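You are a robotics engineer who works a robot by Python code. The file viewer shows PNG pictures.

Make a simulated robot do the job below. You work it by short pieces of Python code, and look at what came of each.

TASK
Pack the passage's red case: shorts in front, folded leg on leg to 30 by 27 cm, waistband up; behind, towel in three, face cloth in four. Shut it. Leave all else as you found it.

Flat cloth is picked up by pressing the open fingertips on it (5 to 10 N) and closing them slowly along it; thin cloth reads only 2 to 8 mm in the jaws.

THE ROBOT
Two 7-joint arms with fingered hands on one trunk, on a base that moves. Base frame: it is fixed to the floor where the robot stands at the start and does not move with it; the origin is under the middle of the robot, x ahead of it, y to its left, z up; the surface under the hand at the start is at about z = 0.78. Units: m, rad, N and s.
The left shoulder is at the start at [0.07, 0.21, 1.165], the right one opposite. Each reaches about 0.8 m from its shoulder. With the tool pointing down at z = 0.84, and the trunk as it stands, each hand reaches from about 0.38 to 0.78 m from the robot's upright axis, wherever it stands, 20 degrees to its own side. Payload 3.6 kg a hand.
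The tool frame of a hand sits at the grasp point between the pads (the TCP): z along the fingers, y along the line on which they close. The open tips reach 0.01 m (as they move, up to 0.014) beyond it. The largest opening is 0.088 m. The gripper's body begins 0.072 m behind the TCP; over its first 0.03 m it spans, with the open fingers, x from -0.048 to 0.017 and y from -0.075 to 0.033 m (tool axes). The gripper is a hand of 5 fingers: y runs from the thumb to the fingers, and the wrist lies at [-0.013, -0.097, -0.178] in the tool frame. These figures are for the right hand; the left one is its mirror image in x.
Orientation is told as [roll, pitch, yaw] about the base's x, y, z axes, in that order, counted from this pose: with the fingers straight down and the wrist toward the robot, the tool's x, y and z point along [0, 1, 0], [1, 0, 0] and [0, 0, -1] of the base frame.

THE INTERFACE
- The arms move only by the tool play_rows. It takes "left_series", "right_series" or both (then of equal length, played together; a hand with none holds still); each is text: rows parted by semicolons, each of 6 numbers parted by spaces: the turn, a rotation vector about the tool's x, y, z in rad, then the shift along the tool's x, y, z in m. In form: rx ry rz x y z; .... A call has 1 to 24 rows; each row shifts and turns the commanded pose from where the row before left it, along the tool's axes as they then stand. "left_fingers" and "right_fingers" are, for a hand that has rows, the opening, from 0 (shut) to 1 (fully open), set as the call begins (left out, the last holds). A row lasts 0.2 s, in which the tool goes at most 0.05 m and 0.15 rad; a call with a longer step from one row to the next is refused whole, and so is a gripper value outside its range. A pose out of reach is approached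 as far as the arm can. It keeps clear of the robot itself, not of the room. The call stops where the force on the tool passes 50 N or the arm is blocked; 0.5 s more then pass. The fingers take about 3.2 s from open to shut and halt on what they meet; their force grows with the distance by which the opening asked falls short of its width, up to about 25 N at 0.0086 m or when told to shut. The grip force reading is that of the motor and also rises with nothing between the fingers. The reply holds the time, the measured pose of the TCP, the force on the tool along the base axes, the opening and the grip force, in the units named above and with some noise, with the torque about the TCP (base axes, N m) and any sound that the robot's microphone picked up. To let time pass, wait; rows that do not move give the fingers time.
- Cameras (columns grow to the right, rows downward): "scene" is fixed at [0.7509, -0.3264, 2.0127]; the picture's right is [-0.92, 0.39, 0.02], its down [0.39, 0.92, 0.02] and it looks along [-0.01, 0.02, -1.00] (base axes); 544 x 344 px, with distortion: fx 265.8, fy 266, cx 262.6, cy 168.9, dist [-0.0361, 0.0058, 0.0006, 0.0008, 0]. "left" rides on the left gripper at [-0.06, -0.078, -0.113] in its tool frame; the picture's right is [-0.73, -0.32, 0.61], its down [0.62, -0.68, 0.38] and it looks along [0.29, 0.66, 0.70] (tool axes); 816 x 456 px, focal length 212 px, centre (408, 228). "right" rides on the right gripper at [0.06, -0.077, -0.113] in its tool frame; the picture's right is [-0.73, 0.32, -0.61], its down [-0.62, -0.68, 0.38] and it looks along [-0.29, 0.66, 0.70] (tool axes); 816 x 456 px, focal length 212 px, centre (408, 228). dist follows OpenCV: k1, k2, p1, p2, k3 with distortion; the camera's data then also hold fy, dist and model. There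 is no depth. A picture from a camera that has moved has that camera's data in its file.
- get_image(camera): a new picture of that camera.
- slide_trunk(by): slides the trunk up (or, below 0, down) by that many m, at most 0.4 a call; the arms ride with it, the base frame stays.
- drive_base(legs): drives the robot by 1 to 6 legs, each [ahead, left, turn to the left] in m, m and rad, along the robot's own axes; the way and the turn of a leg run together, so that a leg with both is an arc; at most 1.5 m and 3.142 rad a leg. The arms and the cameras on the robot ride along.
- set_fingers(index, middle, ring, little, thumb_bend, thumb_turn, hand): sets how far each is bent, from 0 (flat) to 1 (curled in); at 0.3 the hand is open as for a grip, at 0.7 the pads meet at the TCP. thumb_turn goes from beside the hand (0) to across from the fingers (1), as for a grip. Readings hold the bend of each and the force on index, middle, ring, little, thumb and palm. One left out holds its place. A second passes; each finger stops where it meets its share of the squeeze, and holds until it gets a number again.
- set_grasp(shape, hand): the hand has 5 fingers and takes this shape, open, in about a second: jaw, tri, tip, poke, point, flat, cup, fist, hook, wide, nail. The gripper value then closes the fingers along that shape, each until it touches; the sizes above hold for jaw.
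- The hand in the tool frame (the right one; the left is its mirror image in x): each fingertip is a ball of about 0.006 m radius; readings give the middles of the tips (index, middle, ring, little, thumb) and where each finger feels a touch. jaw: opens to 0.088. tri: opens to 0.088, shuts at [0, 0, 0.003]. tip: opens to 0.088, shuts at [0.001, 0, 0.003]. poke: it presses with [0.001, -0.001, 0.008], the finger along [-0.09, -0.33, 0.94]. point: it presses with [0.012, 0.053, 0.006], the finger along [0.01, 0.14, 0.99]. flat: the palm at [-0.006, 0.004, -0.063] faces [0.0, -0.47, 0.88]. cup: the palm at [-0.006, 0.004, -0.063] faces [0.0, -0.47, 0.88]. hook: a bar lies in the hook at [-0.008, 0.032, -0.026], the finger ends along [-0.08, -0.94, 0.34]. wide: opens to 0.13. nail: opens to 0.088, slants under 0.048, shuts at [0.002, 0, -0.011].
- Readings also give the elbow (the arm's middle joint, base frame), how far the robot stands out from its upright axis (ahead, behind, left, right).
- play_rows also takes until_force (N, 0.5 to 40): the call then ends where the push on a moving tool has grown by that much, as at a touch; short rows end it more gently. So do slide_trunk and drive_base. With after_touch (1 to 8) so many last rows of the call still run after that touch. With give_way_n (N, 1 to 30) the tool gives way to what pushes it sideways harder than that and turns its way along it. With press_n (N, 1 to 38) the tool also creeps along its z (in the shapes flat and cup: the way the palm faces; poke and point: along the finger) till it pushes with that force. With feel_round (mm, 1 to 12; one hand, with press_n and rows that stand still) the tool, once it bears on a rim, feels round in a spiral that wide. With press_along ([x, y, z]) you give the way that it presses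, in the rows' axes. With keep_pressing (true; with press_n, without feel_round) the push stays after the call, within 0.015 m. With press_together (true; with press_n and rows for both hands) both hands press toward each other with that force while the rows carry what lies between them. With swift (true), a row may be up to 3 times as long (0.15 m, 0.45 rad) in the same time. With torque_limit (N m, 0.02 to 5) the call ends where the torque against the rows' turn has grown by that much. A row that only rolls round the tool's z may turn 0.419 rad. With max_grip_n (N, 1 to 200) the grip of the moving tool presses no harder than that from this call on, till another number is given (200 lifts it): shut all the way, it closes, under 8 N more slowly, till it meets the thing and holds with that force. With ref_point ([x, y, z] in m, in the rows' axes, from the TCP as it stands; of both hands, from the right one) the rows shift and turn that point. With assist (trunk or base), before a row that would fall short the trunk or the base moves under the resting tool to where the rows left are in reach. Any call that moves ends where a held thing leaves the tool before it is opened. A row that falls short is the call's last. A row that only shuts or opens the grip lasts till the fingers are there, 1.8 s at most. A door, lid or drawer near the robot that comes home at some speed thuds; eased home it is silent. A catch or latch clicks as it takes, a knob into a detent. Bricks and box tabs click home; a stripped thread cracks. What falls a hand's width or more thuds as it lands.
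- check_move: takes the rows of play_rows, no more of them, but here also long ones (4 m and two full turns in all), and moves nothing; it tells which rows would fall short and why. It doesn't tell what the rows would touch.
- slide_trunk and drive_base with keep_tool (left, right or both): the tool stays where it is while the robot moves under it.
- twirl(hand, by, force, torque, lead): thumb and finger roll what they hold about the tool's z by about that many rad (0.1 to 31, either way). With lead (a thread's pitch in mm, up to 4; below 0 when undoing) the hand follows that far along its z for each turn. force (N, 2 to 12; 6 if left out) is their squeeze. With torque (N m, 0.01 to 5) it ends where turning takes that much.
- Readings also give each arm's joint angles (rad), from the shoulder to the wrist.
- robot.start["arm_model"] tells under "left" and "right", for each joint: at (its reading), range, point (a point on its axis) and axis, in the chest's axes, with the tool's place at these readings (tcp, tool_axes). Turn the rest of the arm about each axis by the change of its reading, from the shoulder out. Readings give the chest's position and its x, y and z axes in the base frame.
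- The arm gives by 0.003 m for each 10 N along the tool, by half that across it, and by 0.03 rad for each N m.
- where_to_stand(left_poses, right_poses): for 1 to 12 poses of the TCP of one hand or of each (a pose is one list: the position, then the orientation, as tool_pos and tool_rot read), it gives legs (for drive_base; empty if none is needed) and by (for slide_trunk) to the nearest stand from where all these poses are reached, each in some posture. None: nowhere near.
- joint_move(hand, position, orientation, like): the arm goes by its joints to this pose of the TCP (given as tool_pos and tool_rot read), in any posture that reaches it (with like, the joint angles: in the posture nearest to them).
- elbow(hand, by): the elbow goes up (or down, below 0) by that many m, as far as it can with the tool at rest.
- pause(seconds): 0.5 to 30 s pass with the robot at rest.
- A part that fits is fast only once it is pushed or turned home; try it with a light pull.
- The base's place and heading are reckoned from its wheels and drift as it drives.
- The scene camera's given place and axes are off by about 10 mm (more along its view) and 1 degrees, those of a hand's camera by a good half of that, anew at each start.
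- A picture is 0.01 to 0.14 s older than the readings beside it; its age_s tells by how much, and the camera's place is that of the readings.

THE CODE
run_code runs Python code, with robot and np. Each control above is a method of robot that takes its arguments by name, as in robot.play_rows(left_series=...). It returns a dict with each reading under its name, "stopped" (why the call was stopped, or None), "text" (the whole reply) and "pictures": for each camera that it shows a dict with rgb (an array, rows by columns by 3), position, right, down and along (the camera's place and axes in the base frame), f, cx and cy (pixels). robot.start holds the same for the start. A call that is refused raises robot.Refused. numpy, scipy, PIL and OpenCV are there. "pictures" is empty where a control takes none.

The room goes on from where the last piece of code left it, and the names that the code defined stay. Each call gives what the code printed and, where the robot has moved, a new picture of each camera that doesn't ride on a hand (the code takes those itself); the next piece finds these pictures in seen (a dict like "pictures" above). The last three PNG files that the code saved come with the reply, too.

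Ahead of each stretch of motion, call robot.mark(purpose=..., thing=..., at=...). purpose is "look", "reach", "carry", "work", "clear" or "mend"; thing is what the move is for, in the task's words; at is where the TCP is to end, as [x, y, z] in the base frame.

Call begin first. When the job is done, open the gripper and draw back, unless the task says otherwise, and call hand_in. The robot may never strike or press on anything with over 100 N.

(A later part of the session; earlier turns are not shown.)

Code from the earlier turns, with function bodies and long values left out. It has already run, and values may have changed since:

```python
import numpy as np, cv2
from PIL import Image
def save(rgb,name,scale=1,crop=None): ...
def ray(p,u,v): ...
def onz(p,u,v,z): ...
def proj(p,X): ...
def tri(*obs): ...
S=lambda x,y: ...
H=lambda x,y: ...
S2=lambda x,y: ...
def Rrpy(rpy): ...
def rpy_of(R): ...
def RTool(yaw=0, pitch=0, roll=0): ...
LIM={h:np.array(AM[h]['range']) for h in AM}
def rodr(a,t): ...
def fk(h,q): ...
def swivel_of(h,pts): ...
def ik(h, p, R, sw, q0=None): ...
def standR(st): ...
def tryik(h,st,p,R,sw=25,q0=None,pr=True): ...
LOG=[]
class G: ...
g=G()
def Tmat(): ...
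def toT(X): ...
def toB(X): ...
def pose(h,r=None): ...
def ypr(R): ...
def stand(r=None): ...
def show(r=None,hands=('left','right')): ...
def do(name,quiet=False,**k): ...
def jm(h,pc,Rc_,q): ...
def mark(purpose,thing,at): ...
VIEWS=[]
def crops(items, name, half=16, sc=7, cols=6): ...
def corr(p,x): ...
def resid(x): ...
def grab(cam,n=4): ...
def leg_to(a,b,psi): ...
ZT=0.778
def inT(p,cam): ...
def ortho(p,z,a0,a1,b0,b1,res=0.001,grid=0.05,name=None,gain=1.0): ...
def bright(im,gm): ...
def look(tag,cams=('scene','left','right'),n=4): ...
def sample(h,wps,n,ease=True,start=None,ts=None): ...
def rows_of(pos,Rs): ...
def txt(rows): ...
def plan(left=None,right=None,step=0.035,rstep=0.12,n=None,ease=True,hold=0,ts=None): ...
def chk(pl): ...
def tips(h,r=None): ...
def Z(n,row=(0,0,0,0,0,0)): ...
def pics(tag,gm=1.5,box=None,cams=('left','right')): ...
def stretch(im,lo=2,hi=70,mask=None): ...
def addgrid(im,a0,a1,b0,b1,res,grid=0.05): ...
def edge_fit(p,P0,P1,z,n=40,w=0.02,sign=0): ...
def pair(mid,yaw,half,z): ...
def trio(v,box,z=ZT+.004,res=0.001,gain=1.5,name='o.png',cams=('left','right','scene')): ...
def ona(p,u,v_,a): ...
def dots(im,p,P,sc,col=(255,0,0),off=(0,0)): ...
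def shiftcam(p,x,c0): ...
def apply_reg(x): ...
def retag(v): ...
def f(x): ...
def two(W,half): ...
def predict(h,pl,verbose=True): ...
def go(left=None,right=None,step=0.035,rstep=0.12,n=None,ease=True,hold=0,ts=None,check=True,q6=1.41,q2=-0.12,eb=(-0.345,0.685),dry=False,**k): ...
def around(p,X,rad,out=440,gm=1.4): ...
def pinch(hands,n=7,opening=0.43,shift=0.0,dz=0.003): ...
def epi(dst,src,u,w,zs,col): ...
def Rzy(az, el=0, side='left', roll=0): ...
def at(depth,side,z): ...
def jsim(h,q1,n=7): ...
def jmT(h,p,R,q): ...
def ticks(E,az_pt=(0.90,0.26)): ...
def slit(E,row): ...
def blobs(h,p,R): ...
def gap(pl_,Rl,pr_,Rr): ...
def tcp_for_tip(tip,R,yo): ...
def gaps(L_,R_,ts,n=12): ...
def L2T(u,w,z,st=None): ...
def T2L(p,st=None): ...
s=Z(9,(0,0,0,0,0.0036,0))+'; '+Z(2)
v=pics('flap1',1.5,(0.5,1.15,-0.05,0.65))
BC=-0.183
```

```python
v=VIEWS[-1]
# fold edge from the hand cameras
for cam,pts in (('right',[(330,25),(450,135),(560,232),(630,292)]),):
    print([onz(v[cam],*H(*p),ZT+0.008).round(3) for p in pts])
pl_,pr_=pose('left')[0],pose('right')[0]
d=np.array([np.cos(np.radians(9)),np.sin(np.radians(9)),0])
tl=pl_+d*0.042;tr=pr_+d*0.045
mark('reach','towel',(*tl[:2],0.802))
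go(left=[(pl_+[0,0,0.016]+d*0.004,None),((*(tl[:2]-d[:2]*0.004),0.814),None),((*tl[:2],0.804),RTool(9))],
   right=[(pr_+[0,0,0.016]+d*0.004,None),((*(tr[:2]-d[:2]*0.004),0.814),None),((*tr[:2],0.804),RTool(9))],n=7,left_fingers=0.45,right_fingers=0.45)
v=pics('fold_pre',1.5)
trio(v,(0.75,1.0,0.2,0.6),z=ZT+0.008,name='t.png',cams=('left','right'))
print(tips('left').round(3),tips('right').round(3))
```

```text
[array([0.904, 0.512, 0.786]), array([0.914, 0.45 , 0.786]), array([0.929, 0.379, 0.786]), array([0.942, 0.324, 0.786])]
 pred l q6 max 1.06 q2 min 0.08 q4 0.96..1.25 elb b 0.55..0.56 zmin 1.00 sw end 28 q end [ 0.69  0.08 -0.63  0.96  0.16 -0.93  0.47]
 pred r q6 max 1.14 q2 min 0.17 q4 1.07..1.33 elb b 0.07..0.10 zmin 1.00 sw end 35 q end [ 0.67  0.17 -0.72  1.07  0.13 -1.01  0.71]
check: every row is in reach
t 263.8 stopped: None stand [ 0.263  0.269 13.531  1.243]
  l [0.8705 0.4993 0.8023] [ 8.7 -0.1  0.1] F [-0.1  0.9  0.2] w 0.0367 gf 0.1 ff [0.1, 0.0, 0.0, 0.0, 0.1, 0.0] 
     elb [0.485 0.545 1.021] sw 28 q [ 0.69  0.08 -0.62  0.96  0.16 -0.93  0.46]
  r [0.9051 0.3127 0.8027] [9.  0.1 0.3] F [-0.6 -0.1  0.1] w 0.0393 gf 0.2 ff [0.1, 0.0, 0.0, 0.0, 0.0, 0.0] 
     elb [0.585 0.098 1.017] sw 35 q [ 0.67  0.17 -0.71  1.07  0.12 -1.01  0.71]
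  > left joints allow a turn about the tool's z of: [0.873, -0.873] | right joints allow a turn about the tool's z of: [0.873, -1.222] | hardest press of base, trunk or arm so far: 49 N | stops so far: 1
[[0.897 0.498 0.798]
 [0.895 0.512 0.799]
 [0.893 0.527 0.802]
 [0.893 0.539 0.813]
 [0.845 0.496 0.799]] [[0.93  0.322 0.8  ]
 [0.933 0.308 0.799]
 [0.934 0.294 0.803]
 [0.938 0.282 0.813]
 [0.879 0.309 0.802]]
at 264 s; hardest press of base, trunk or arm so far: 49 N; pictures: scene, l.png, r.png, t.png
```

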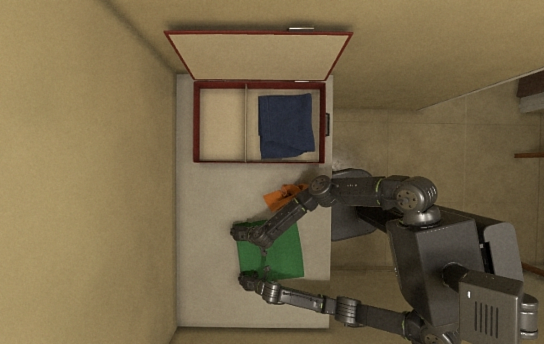

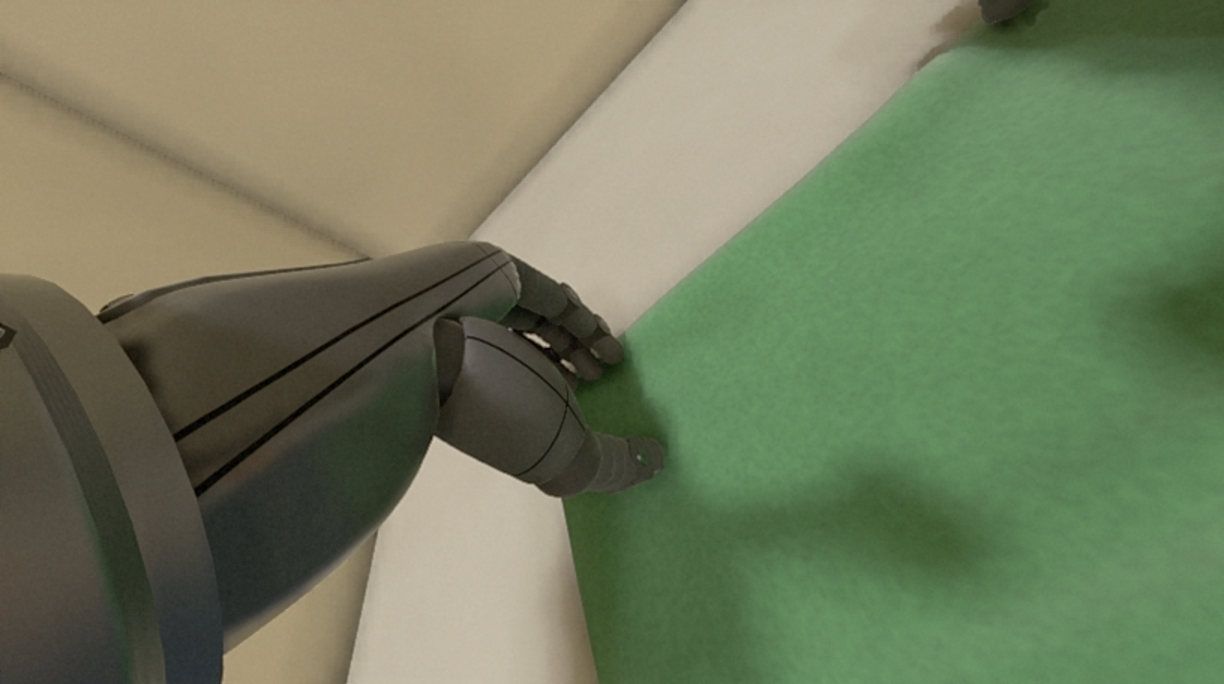

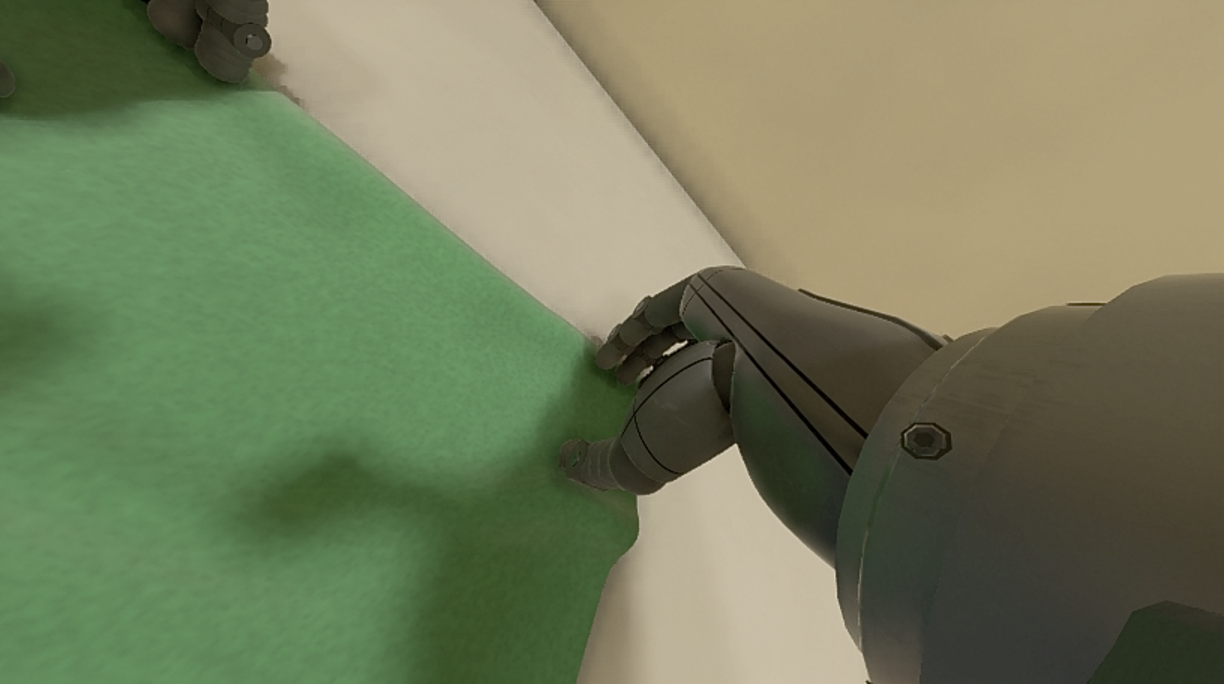

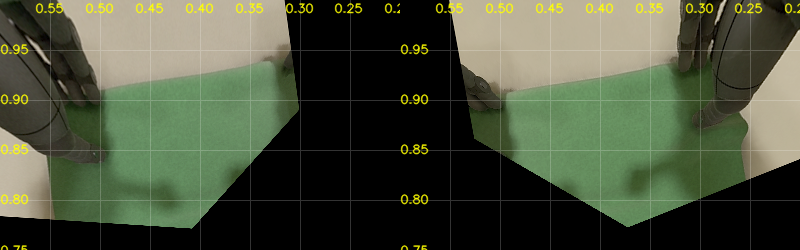

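```python
pinch(('left','right'),n=8,opening=0.45)
v=pics('fold_pinch',1.5,(0.5,1.15,-0.05,0.65))
```

```text
touch z [np.float64(0.7951), np.float64(0.7954)] [array([-1. ,  1.7,  8.2]), array([-1.1,  0.1,  9.4])]
t 270.5 stopped: None stand [ 0.261  0.269 13.525  1.243]
  l [0.8709 0.4992 0.7959] [ 8.7 -0.1  0.1] F [0.5 1.8 8.9] w 0.0 gf 24.9 ff [0.0, 0.1, 0.0, 0.1, 0.1, 0.0] 
     elb [0.487 0.542 1.023] sw 28 q [ 0.7   0.06 -0.62  0.91  0.16 -0.9   0.45]
  r [0.9046 0.3125 0.7961] [8.9 0.2 0.2] F [-1.4 -1.   7.2] w 0.0 gf 25.4 ff [0.0, 0.0, 0.0, 0.0, 0.1, 0.0] 
     elb [0.584 0.102 1.017] sw 35 q [ 0.67  0.15 -0.71  1.03  0.11 -0.98  0.71]
  > left joints allow a turn about the tool's z of: [0.873, -0.873] | right joints allow a turn about the tool's z of: [0.873, -1.047] | hardest press of base, trunk or arm so far: 49 N | stops so far: 1
at 271 s; hardest press of base, trunk or arm so far: 49 N; pictures: scene, l.png, r.png, o.png
```

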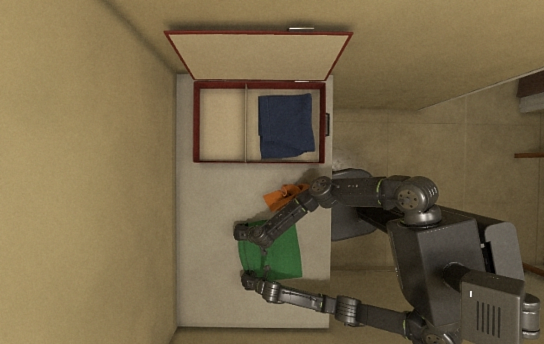

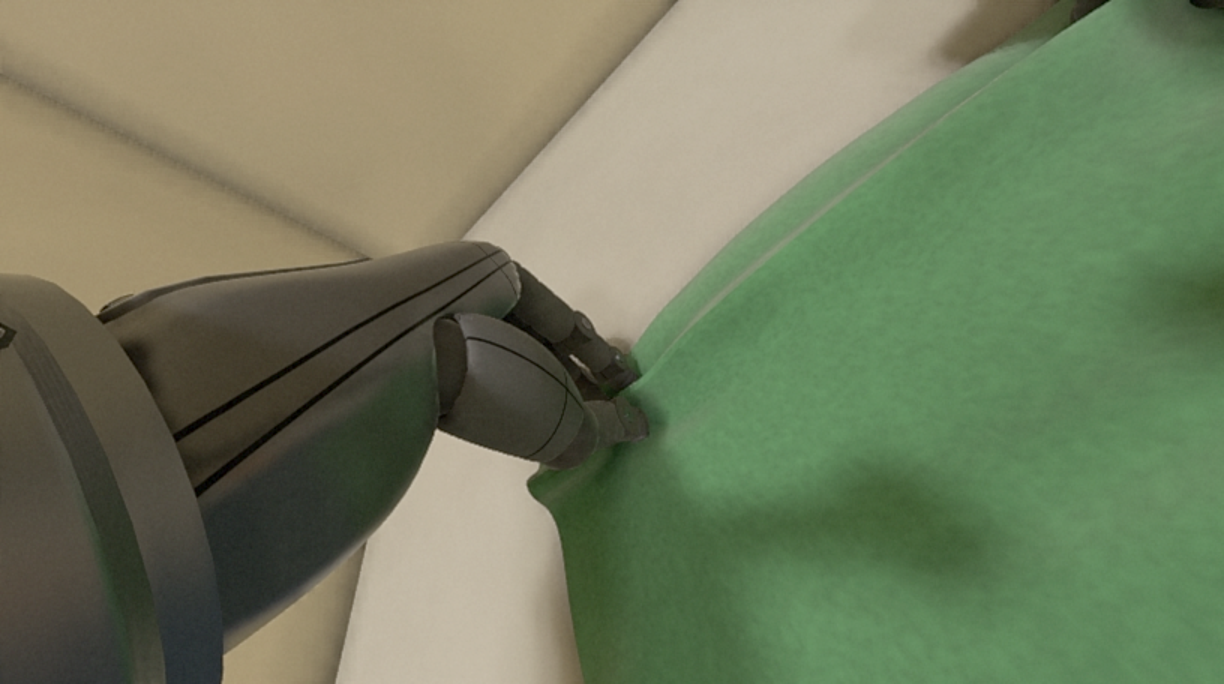

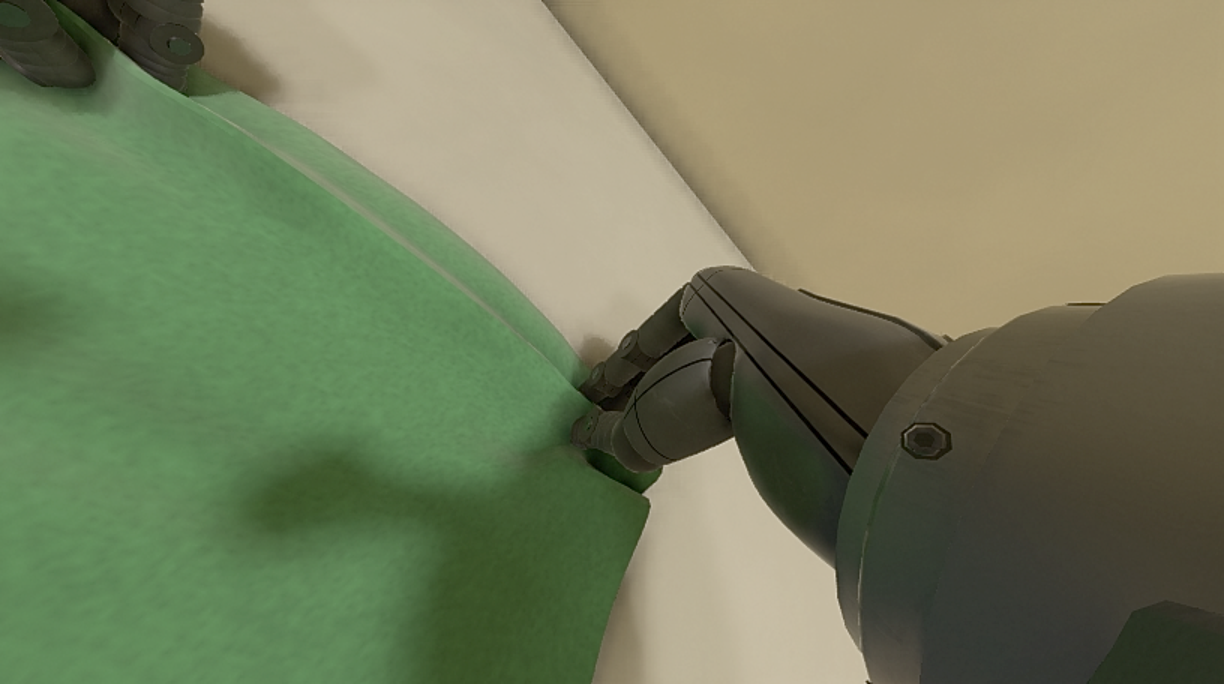

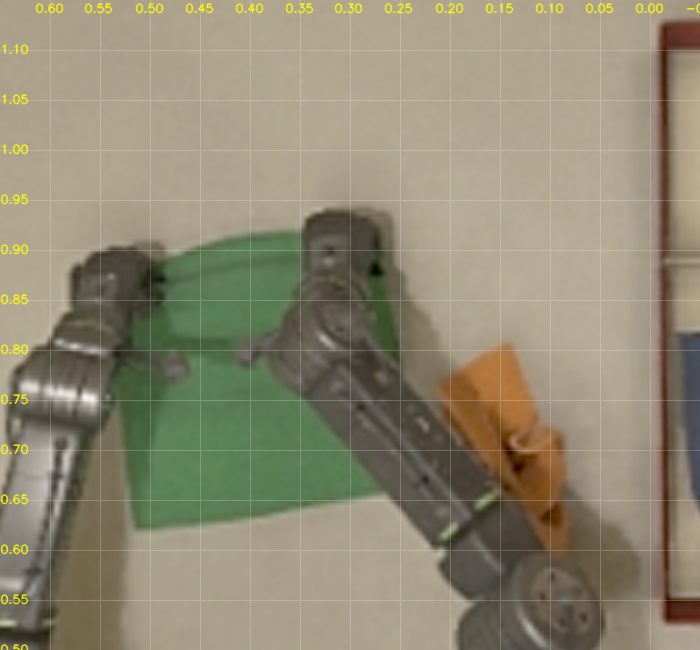

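```python
pl_,pr_=pose('left')[0],pose('right')[0]
mid=(pl_+pr_)[:2]/2;half=np.linalg.norm((pl_-pr_)[:2])/2;y0=np.degrees(np.arctan2(pr_[0]-pl_[0],pl_[1]-pr_[1]));print(mid,half,y0)
g.half=half
STC=(0.43,0.0,-14,1.32)
loc=T2L((1.03,BC+0.012,0),STC);print(loc)
me=L2T(loc[0],loc[1],0)[:2];print(me)
mark('carry','towel',(1.04,BC,0.81))
r=do('slide_trunk',by=0.077)
W=[(mid+[-0.015,-0.002],10,12,0.95),(mid+[-0.02,-0.004],14,28,1.06),(me,27.5,45,1.165)]
L_,R_=two(W,half)
go(left=L_,right=R_,dry=True)
v=pics('tl1',1.5,(0.5,1.15,-0.05,0.65))
```

```text
[0.8878 0.4058] 0.09483196982030902 10.217584791407994
[ 0.6235 -0.0208  0.    ]
[0.8719 0.3943]
t 272.2 stopped: None stand [ 0.264  0.269 13.531  1.32 ]
  l [0.8709 0.4989 0.868 ] [ 8.7 -0.4  0.1] F [ 0.1  0.6 -0.5] w 0.0 gf 24.9 ff [0.1, 0.1, 0.0, 0.1, 0.0, 0.0] 
     elb [0.486 0.541 1.099] sw 28 q [ 0.69  0.06 -0.62  0.91  0.15 -0.9   0.46]
  r [0.9054 0.3128 0.8695] [8.9 0.1 0.3] F [-0.9  0.3 -0.1] w 0.0 gf 25.5 ff [0.0, 0.0, 0.0, 0.0, 0.0, 0.0] 
     elb [0.583 0.101 1.093] sw 35 q [ 0.66  0.16 -0.71  1.03  0.11 -0.98  0.72]
  > hardest press of base, trunk or arm so far: 49 N | stops so far: 1
 pred l q6 max 1.32 q2 min 0.08 q4 1.05..1.92 elb b 0.54..0.58 zmin 1.06 sw end 22 q end [ 0.51  0.08 -0.67  1.92 -0.7  -1.32  0.82]
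 pred r q6 max 1.13 q2 min 0.19 q4 1.16..1.88 elb b -0.01..0.09 zmin 1.08 sw end 44 q end [ 0.64  0.53 -0.64  1.87  0.05 -0.79  0.72]
check: every row is in reach
dry []
at 272 s; hardest press of base, trunk or arm so far: 49 N; pictures: scene, l.png, r.png, o.png
```

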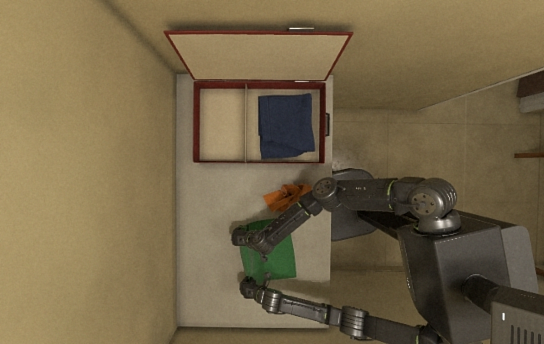

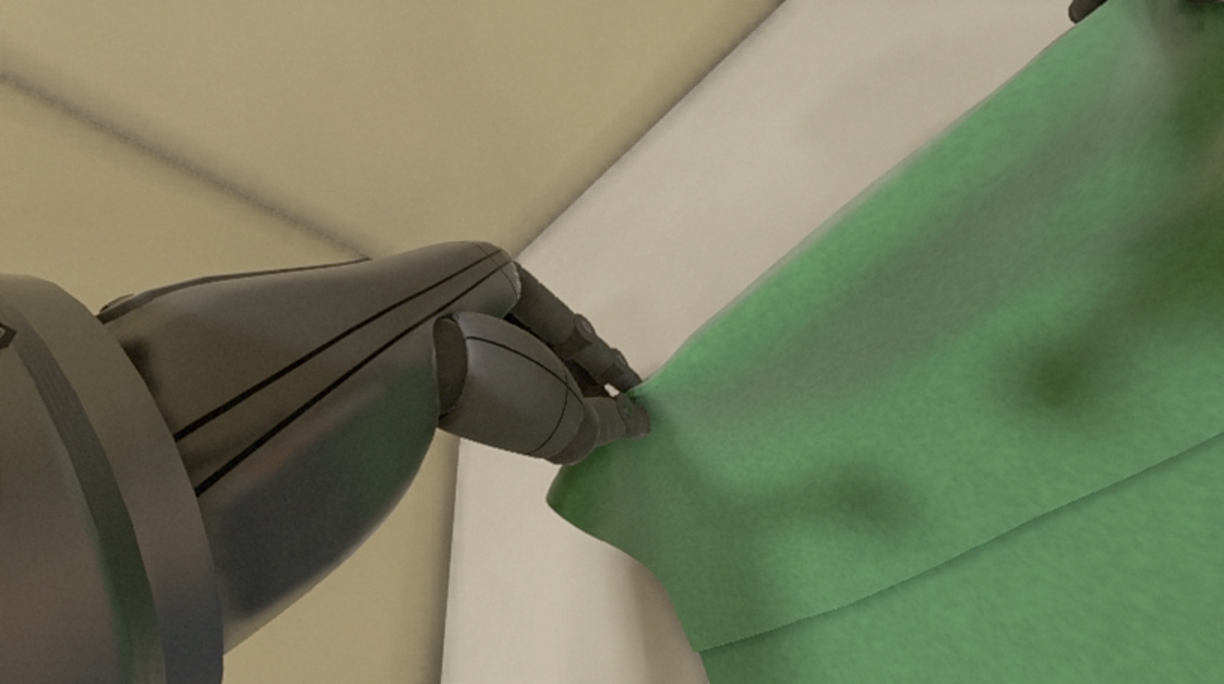

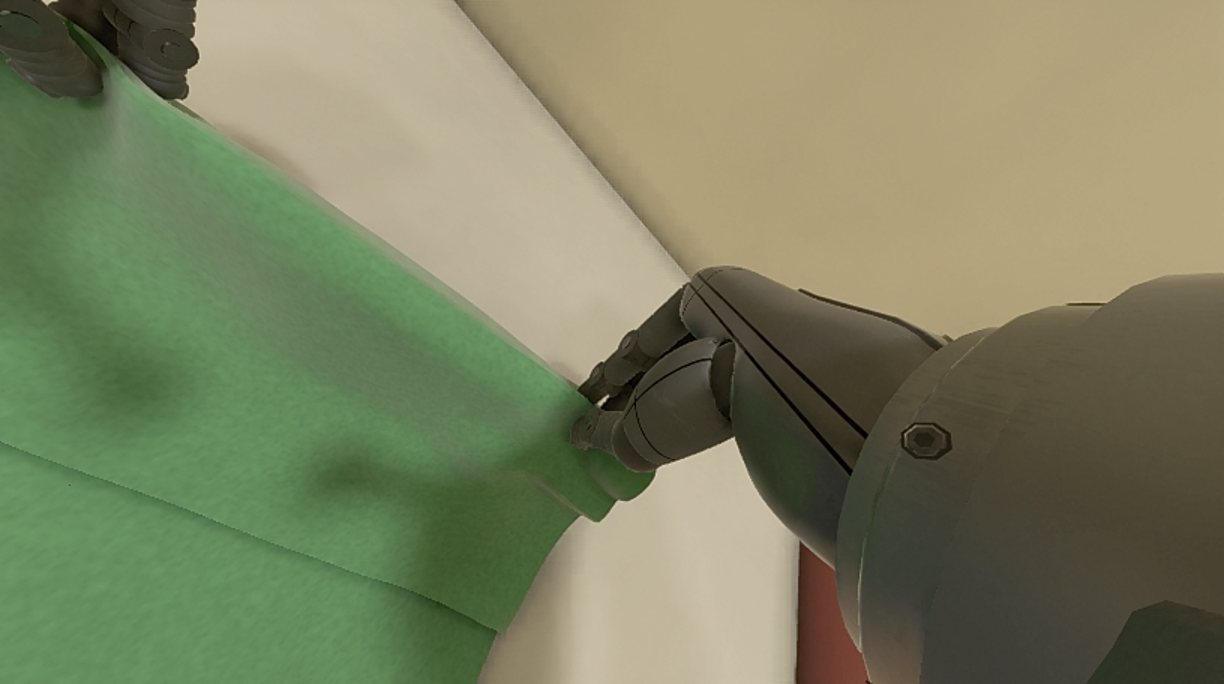

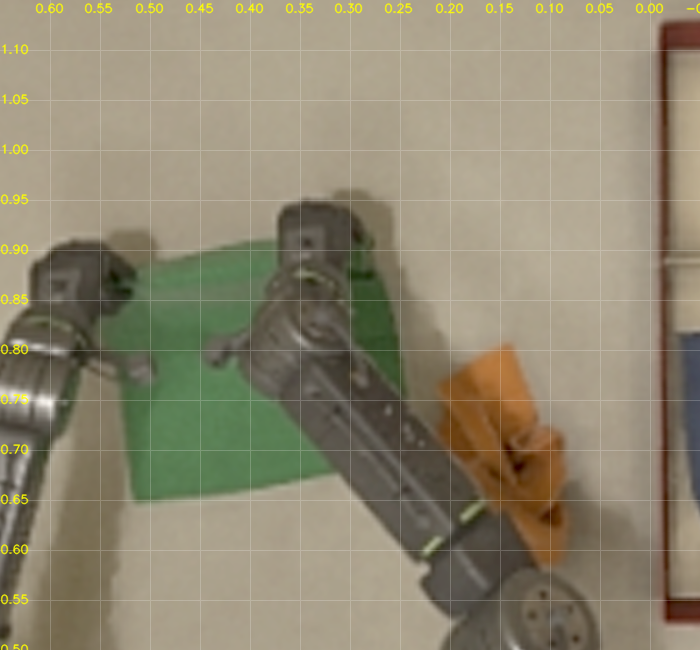

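```python
go(left=L_,right=R_,step=0.03)
for sw in (20,12,8): tryik('right',stand(),*pose('right'),sw=sw,q0=g.last['right_joint angles'])
v=pics('tl2',1.5,(0.5,1.15,-0.05,0.75))
```

```text
pred l q6 max 1.32 q2 min 0.08 q4 1.03..1.92 elb b 0.54..0.57 zmin 1.06 sw end 22 q end [ 0.51  0.08 -0.67  1.92 -0.7  -1.32  0.82]
 pred r q6 max 1.13 q2 min 0.19 q4 1.14..1.88 elb b -0.01..0.09 zmin 1.08 sw end 44 q end [ 0.64  0.52 -0.64  1.87  0.05 -0.79  0.72]
check: every row is in reach
t 275.6 stopped: None stand [ 0.263  0.269 13.531  1.32 ]
  l [0.8272 0.4783 1.1656] [27.7 45.1 -0.2] F [-0.4  0.  -0.8] w 0.0 gf 24.9 ff [0.0, 0.1, 0.1, 0.0, 0.0, 0.0] 
     elb [0.445 0.542 1.066] sw 24 q [ 0.53  0.1  -0.69  1.92 -0.69 -1.34  0.85]
  r [0.9158 0.3103 1.1657] [27.9 44.9  0.1] F [0.4 0.7 0.6] w 0.0 gf 25.0 ff [0.0, 0.0, 0.1, 0.0, 0.0, 0.0] 
     elb [ 0.586 -0.009  1.113] sw 43 q [ 0.64  0.52 -0.62  1.87  0.06 -0.79  0.69]
  > left joints allow a turn about the tool's z of: [4.712, -0.349] | right joints allow a turn about the tool's z of: [1.222, -0.873] | hardest press of base, trunk or arm so far: 49 N | stops so far: 1
r [0.916 0.31  1.166] err 0.000 sw 20 elb [0.55 0.06 1.07] wr [0.75 0.21 1.22] q [ 0.48  0.23 -0.31  1.85  0.16 -0.82  0.22]
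r [0.916 0.31  1.166] err 0.000 sw 12 elb [0.54 0.09 1.06] wr [0.75 0.21 1.22] q [ 0.45  0.12 -0.22  1.85  0.18 -0.84  0.07]
r [0.916 0.31  1.166] err 0.000 sw 8 elb [0.53 0.1  1.06] wr [0.75 0.21 1.22] q [ 0.44  0.07 -0.17  1.85  0.19 -0.85 -0.01]
at 277 s; hardest press of base, trunk or arm so far: 49 N; pictures: scene, l.png, r.png, o.png
```

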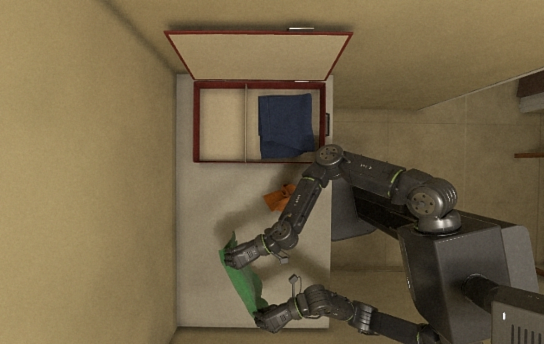

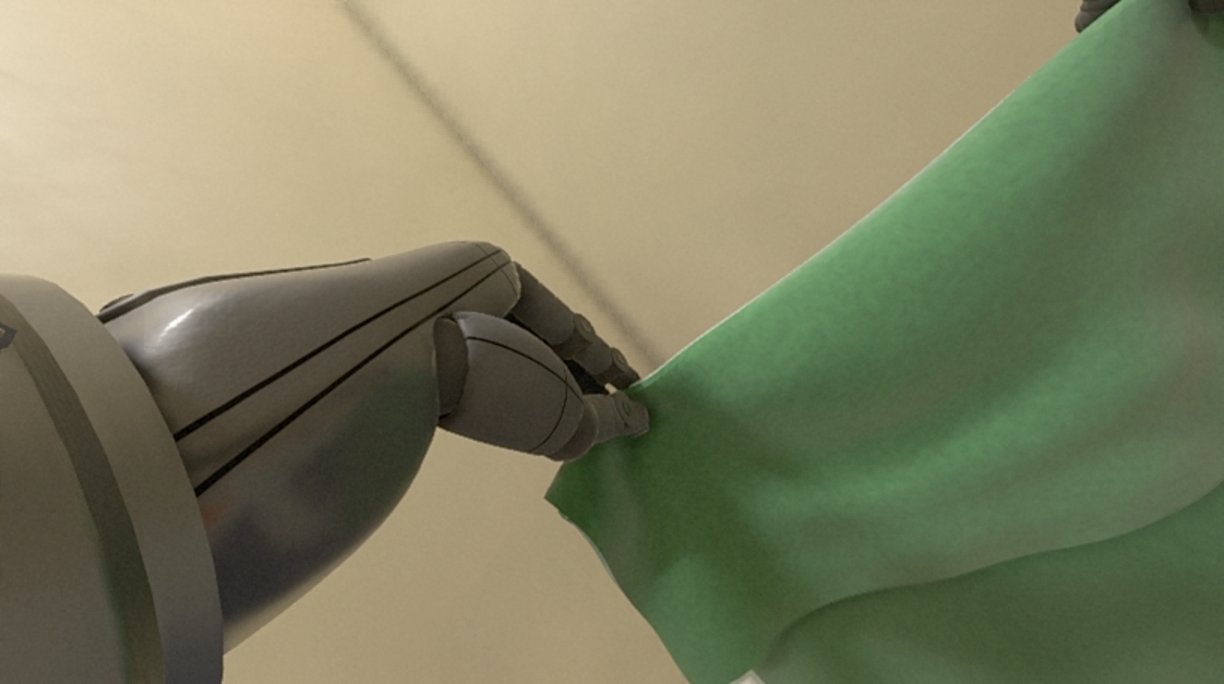

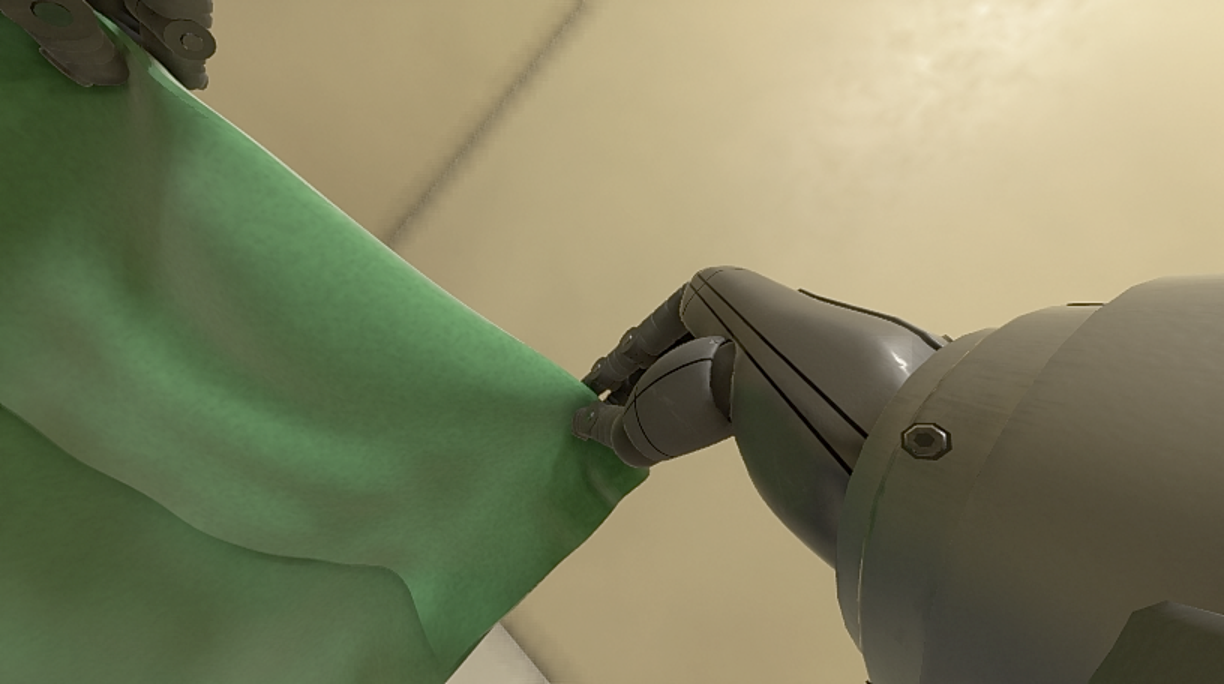

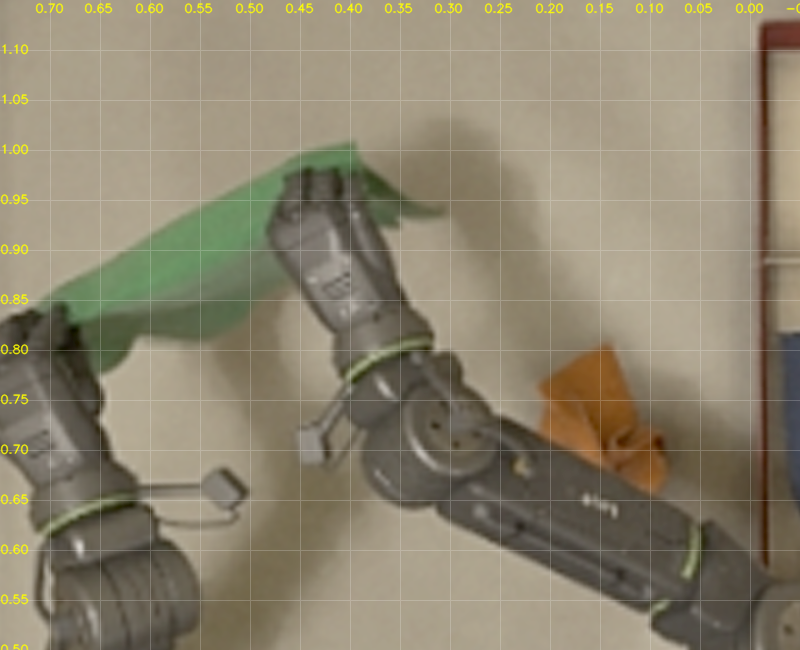

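```python
r=do('elbow',hand='right',by=-0.052)
print(g.last['stands out'])
leg=leg_to(*STC[:3]);print(leg)
# where the right elbow and hand will be
st=stand()
for nm,p in (('elbow',toT(g.last['right_elbow'])),('hand',pose('right')[0])):
    l=T2L(p);print(nm,L2T(*l,STC).round(3))
```

```text
t 278.8 stopped: None stand [ 0.263  0.269 13.525  1.32 ]
  l [0.8268 0.4788 1.1655] [27.7 45.1 -0.2] F [ 0.1 -0.6 -0.6] w 0.0 gf 24.5 ff [0.0, 0.0, 0.0, 0.0, 0.0, 0.0] 
     elb [0.445 0.543 1.066] sw 24 q [ 0.53  0.1  -0.69  1.92 -0.69 -1.34  0.85]
  r [0.916  0.3098 1.1651] [27.9 44.9  0.2] F [-0.6  0.9  0.6] w 0.0 gf 25.3 ff [0.0, 0.1, 0.0, 0.0, 0.0, 0.0] 
     elb [0.548 0.064 1.065] sw 19 q [ 0.48  0.21 -0.29  1.87  0.16 -0.83  0.2 ]
  > hardest press of base, trunk or arm so far: 49 N | stops so far: 1
[0.67, 0.27, 0.29, 0.33]
[0.16962994442681334, -0.27059558741847595, -0.4804017585077582]
elbow [ 0.588 -0.313  1.065]
hand [ 1.028 -0.265  1.165]
at 279 s; hardest press of base, trunk or arm so far: 49 N; pictures: scene
```

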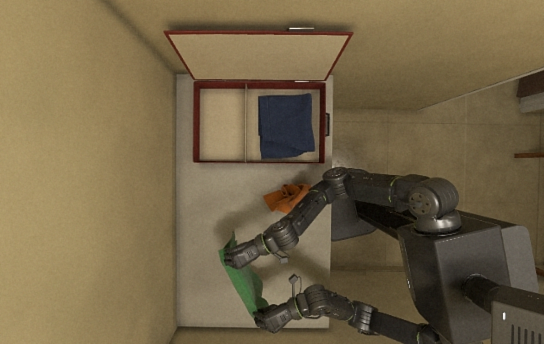

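```python
r=do('elbow',hand='right',by=-0.012)
e=L2T(*T2L(toT(g.last['right_elbow'])),STC);print('elbow at case',e.round(3))
if e[1]>-0.297:
    r=do('drive_base',legs=[leg_to(*STC[:3])])
    print(g.last['stands out'])
    v=pics('tcase',1.5,(0.45,1.2,-0.45,0.25))
```

```text
t 279.8 stopped: None stand [ 0.263  0.27  13.531  1.321]
  l [0.8265 0.4795 1.1656] [27.8 45.1 -0.3] F [-0.3 -0.6 -0.5] w 0.0 gf 25.2 ff [0.1, 0.0, 0.0, 0.0, 0.0, 0.0] 
     elb [0.444 0.543 1.067] sw 24 q [ 0.53  0.1  -0.69  1.92 -0.69 -1.33  0.85]
  r [0.9155 0.311  1.1652] [28.  44.9  0.1] F [0.1 0.1 0.8] w 0.0 gf 25.0 ff [0.0, 0.0, 0.0, 0.0, 0.0, 0.1] 
     elb [0.534 0.099 1.056] sw 9 q [ 0.44  0.08 -0.18  1.86  0.19 -0.85  0.  ]
  > hardest press of base, trunk or arm so far: 49 N | stops so far: 1
elbow at case [ 0.591 -0.276  1.056]
t 282.8 stopped: None stand [  0.429  -0.003 -14.327   1.321]
  l [ 1.0253 -0.0808  1.1658] [ 0.  45.1 -0.3] F [-0.2 -0.9 -0.7] w 0.0 gf 24.8 ff [0.1, 0.0, 0.1, 0.0, 0.0, 0.0] 
     elb [0.717 0.154 1.067] sw 24 q [ 0.52  0.1  -0.69  1.92 -0.69 -1.34  0.85]
  r [ 1.0253 -0.2715  1.1655] [ 0.  44.9 -0.3] F [-0.2  1.1  0.8] w 0.0 gf 24.7 ff [0.0, 0.0, 0.1, 0.0, 0.0, 0.0] 
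     elb [ 0.589 -0.278  1.056] sw 8 q [ 0.44  0.07 -0.18  1.87  0.17 -0.85  0.  ]
  > hardest press of base, trunk or arm so far: 49 N | stops so far: 1
[0.67, 0.27, 0.29, 0.28]
at 284 s; hardest press of base, trunk or arm so far: 49 N; pictures: scene, l.png, r.png, o.png
```

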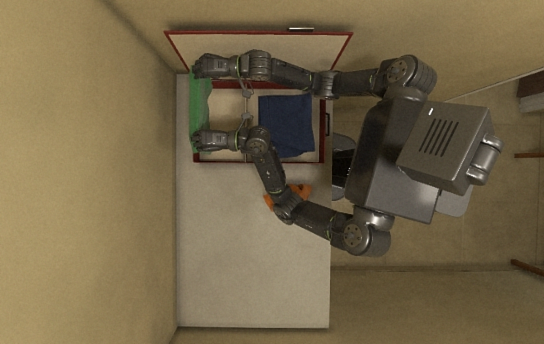

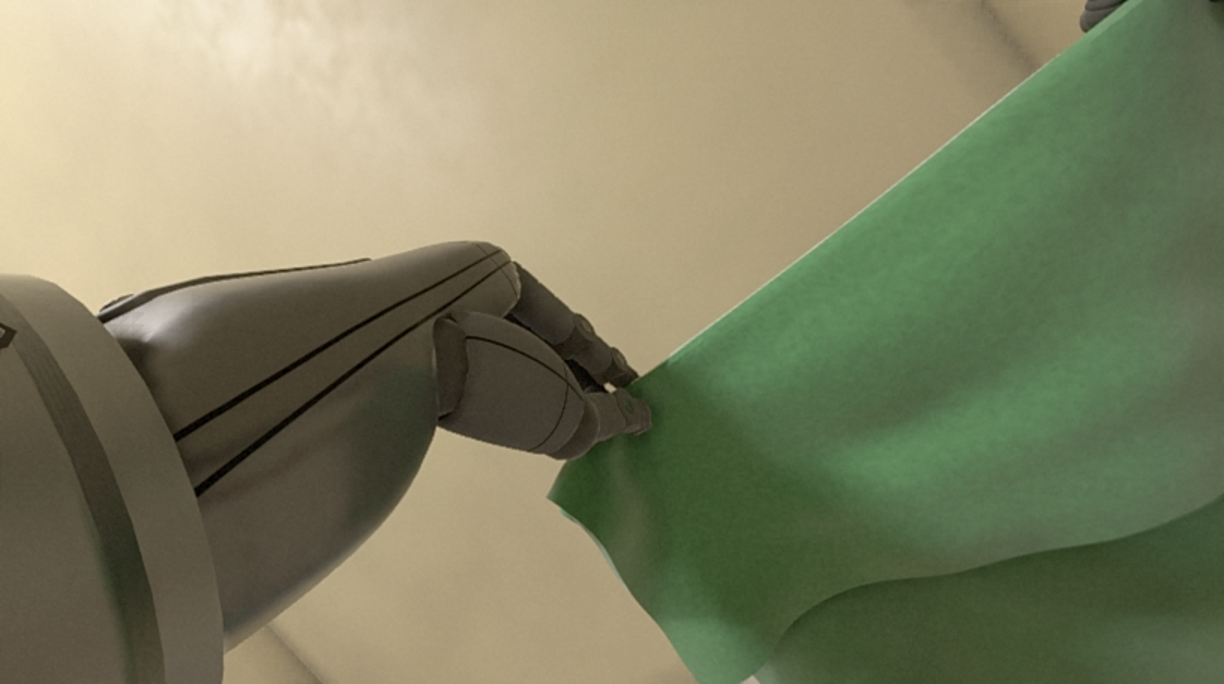

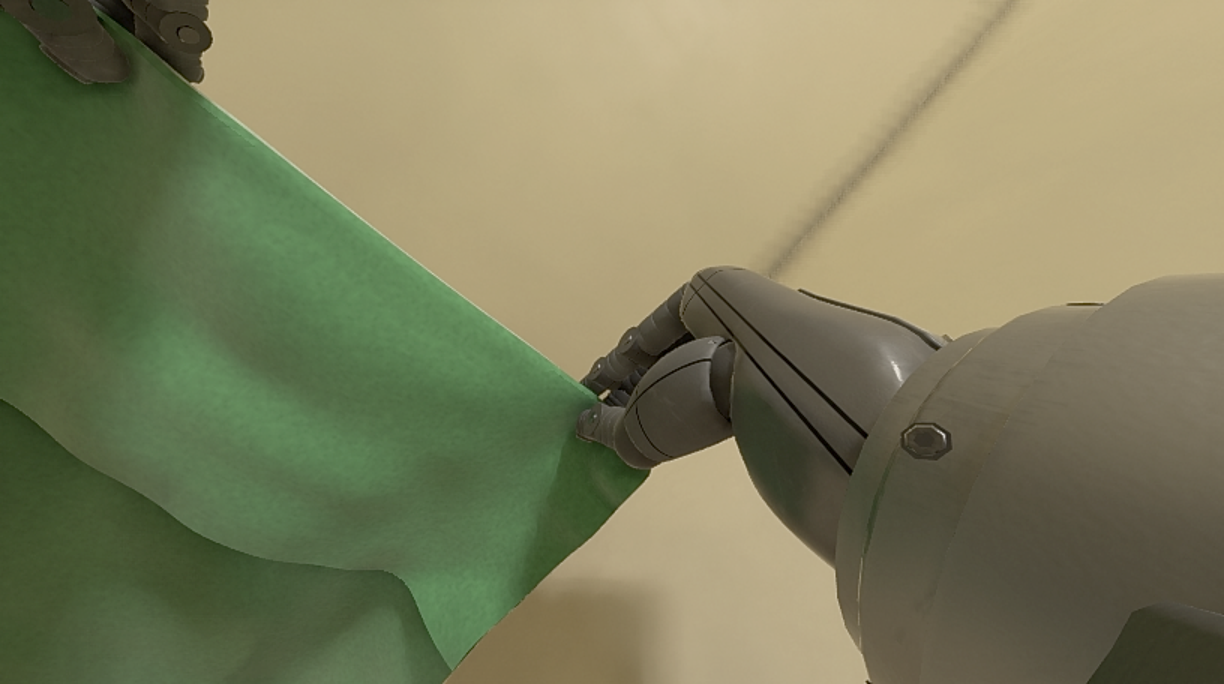

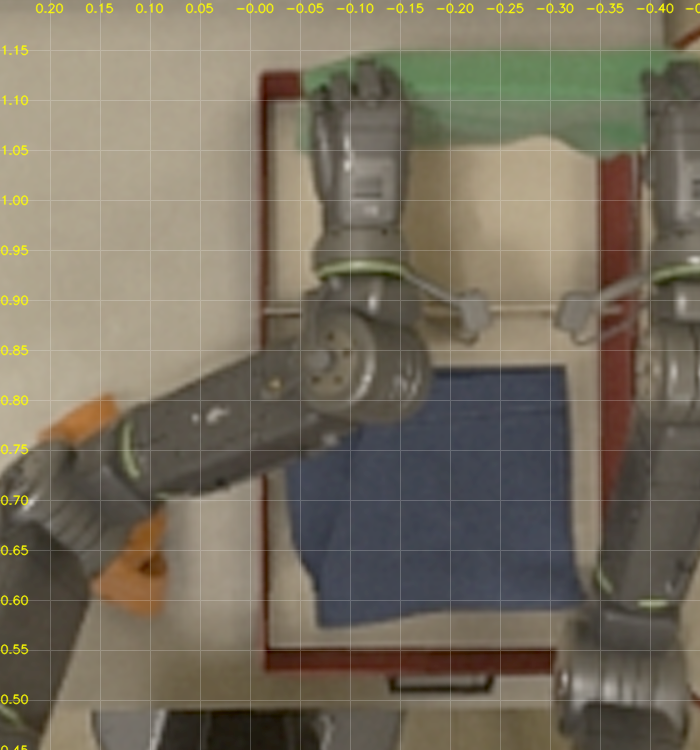

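```python
def campos(v,h): return np.array(v[h]['position'])
def regcheck(v,name='reg.png'):
    out=[]
    for h in ('left','right'):
        c=campos(v,h)
        im=ortho(v['scene'],c[2],c[0]-0.06,c[0]+0.06,c[1]-0.06,c[1]+0.06,res=0.0004,grid=0,gain=1.5)
        cv2.drawMarker(im,(150,150),(255,0,0),cv2.MARKER_CROSS,14,1);out.append(im)
        t=tips(h,v['r']);c=t[1]
        im=ortho(v['scene'],c[2],c[0]-0.06,c[0]+0.06,c[1]-0.06,c[1]+0.06,res=0.0004,grid=0,gain=1.5)
        for x in t: cv2.drawMarker(im,(int(150-(x[1]-c[1])/0.0004),int(150-(x[0]-c[0])/0.0004)),(255,0,0),cv2.MARKER_CROSS,8,1)
        out.append(im)
    out=[o[:300,:300] for o in out]
    Image.fromarray(np.hstack(out)).save(name)
regcheck(VIEWS[-1],'reg1.png')
old=[x for x in VIEWS if x['tag']=='tl2'][0];regcheck(old,'reg0.png')
old=[x for x in VIEWS if x['tag']=='flap0'][0];regcheck(old,'reg2.png')
print(VIEWS[-1]['scene']['position'])
```

```text
[ 0.817  -0.0052  1.9992]
at 284 s; hardest press of base, trunk or arm so far: 49 N; pictures: reg1.png, reg0.png, reg2.png
```

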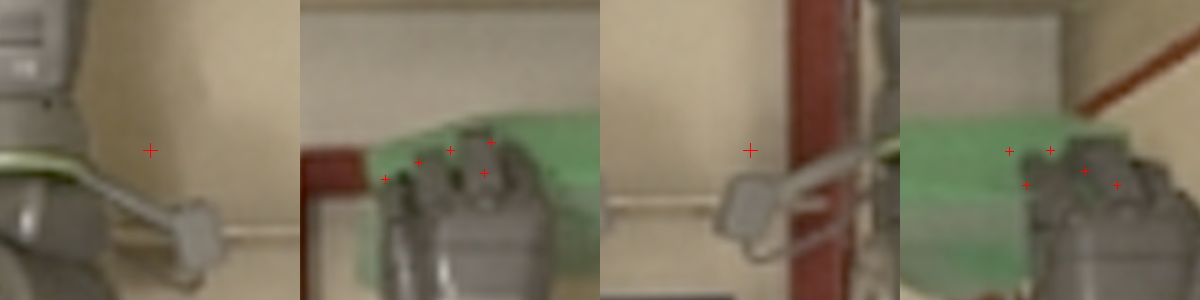

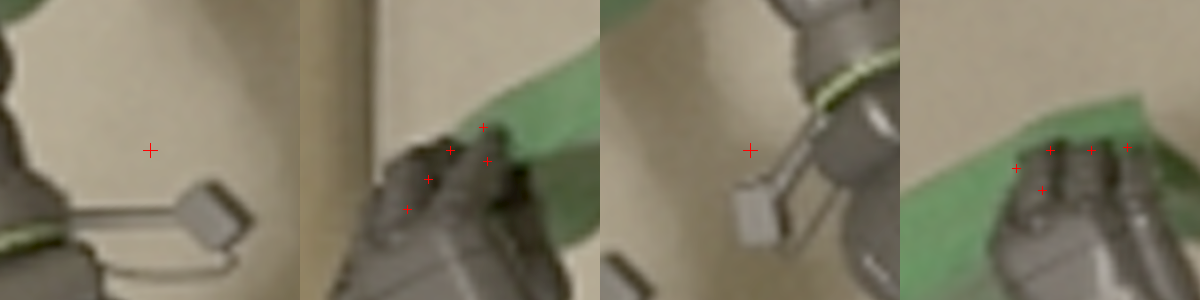

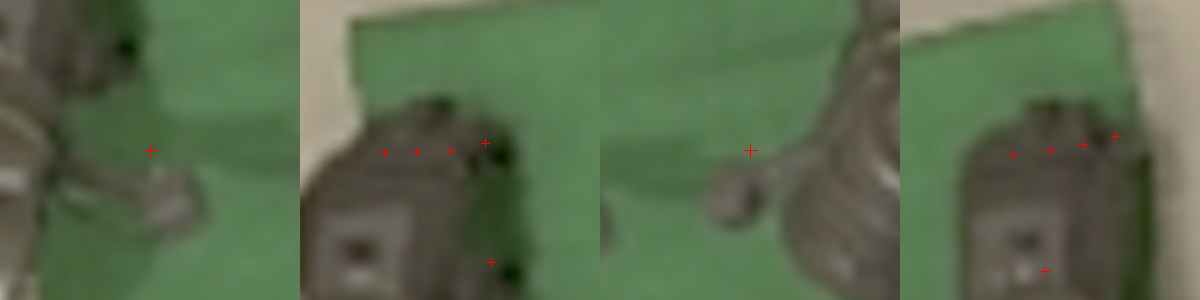

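```python
bm=-0.175;half=g.half
W1=[((1.052,bm),0,38,1.11),((1.060,bm),0,34,1.062),((1.045,bm),0,32,1.035),((0.99,bm),0,27,0.985),((0.927,bm),0,22,0.927)]
W2=[((0.945,bm),0,19,0.907),((0.985,bm),0,15,0.878),((1.02,bm),0,12,0.845),((1.037,bm),0,10,0.816)]
L_,R_=two(W1+W2,half)
go(left=L_,right=R_,dry=True,n=24)
o=predict('right',plan(L_,R_,n=24),False);print(o[::2,[0,1,2,3,5,7,9]].round(2))
o=predict('left',plan(L_,R_,n=24),False);print(o[::2,[0,1,2,3,5,7,9,10]].round(2));print(LIM['left'])
```

```text
pred l q6 max 1.32 q2 min -0.01 q4 0.93..1.89 elb b 0.12..0.18 zmin 1.02 sw end 21 q end [ 0.5  -0.01 -0.65  0.93 -0.45 -0.86  1.13]
 pred r q6 max 0.85 q2 min -0.01 q4 0.68..1.83 elb b -0.28..-0.26 zmin 1.02 sw end 11 q end [ 0.62 -0.01 -0.28  0.68  0.25 -0.46 -0.12]
check: every row is in reach
dry []
[[ 0.59 -0.28  1.06  8.19  0.07  1.83 -0.85]
 [ 0.6  -0.28  1.06  8.24  0.06  1.73 -0.83]
 [ 0.6  -0.27  1.06  8.4   0.05  1.63 -0.8 ]
 [ 0.6  -0.27  1.06  8.6   0.05  1.54 -0.76]
 [ 0.58 -0.27  1.05  9.03  0.07  1.58 -0.76]
 [ 0.54 -0.27  1.03  9.68  0.09  1.67 -0.79]
 [ 0.5  -0.27  1.02 10.65  0.13  1.76 -0.79]
 [ 0.48 -0.27  1.02 11.47  0.15  1.77 -0.77]
 [ 0.52 -0.27  1.03 10.75  0.11  1.55 -0.76]
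 [ 0.56 -0.27  1.04 10.26  0.07  1.31 -0.71]
 [ 0.59 -0.27  1.06 10.16  0.04  1.06 -0.63]
 [ 0.62 -0.26  1.08 10.48  0.    0.81 -0.52]]
[[ 0.72  0.15  1.07 23.49  0.1   1.89 -1.32  0.86]
 [ 0.72  0.15  1.07 23.24  0.1   1.82 -1.29  0.87]
 [ 0.72  0.15  1.07 22.91  0.1   1.74 -1.25  0.9 ]
 [ 0.71  0.16  1.06 22.6   0.1   1.65 -1.2   0.94]
 [ 0.69  0.16  1.05 21.19  0.1   1.67 -1.21  0.98]
 [ 0.67  0.17  1.04 19.02  0.11  1.72 -1.24  1.  ]
 [ 0.64  0.18  1.03 16.1   0.11  1.77 -1.26  1.04]
 [ 0.62  0.18  1.02 13.83  0.11  1.76 -1.25  1.09]
 [ 0.64  0.17  1.03 16.2   0.09  1.58 -1.18  1.08]
 [ 0.66  0.16  1.04 18.34  0.07  1.4  -1.09  1.08]
 [ 0.68  0.14  1.05 19.83  0.04  1.2  -1.    1.09]
 [ 0.7   0.13  1.06 20.73  0.01  1.02 -0.9   1.11]]
[[-1.1519  2.9671]
 [-0.4014  2.5656]
 [-2.5656  2.5656]
 [ 0.0349  2.5133]
 [-2.8623  2.8623]
 [-1.4137  1.4137]
 [-3.002   3.002 ]]
at 284 s; hardest press of base, trunk or arm so far: 49 N; pictures: scene
```

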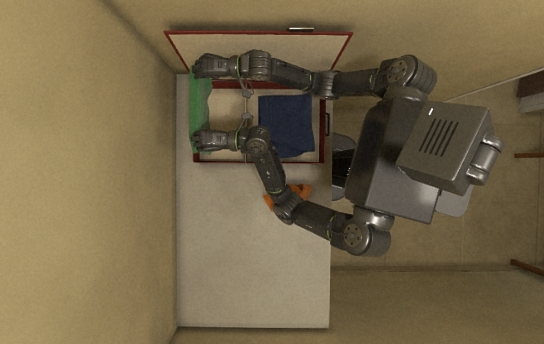

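```python
L_,R_=two(W1[:2],half)
go(left=L_,right=R_,n=9,hold=2)
v=pics('tlay0',1.5,(0.8,1.2,-0.45,0.05))
```

```text
pred l q6 max 1.33 q2 min 0.10 q4 1.66..1.90 elb b 0.15..0.16 zmin 1.06 sw end 23 q end [ 0.5   0.1  -0.64  1.66 -0.59 -1.2   0.94]
 pred r q6 max 0.85 q2 min 0.05 q4 1.54..1.84 elb b -0.28..-0.27 zmin 1.06 sw end 9 q end [ 0.48  0.05 -0.21  1.54  0.17 -0.76 -0.02]
check: every row is in reach
t 286.2 stopped: None stand [  0.429  -0.004 -14.327   1.32 ]
  l [ 1.0603 -0.0807  1.0614] [-0.1 33.9  0.1] F [-0.7 -0.6  0.1] w 0.0 gf 25.2 ff [0.0, 0.0, 0.1, 0.0, 0.0, 0.1] 
     elb [0.71  0.153 1.062] sw 22 q [ 0.5   0.09 -0.63  1.66 -0.59 -1.2   0.93]
  r [ 1.0596 -0.2704  1.0618] [-0.2 33.9  0.1] F [-0.   0.3  0.7] w 0.0 gf 24.8 ff [0.0, 0.0, 0.0, 0.0, 0.0, 0.1] 
     elb [ 0.599 -0.321  1.074] sw 24 q [ 0.53  0.22 -0.42  1.55  0.15 -0.73  0.26]
  > left joints allow a turn about the tool's z of: [4.014, -0.524] | right joints allow a turn about the tool's z of: [0.524, -2.443] | the right forearm leant on something, up to 13 N | hardest press of base, trunk or arm so far: 49 N | stops so far: 1
at 287 s; hardest press of base, trunk or arm so far: 49 N; pictures: scene, l.png, r.png, o.png
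```

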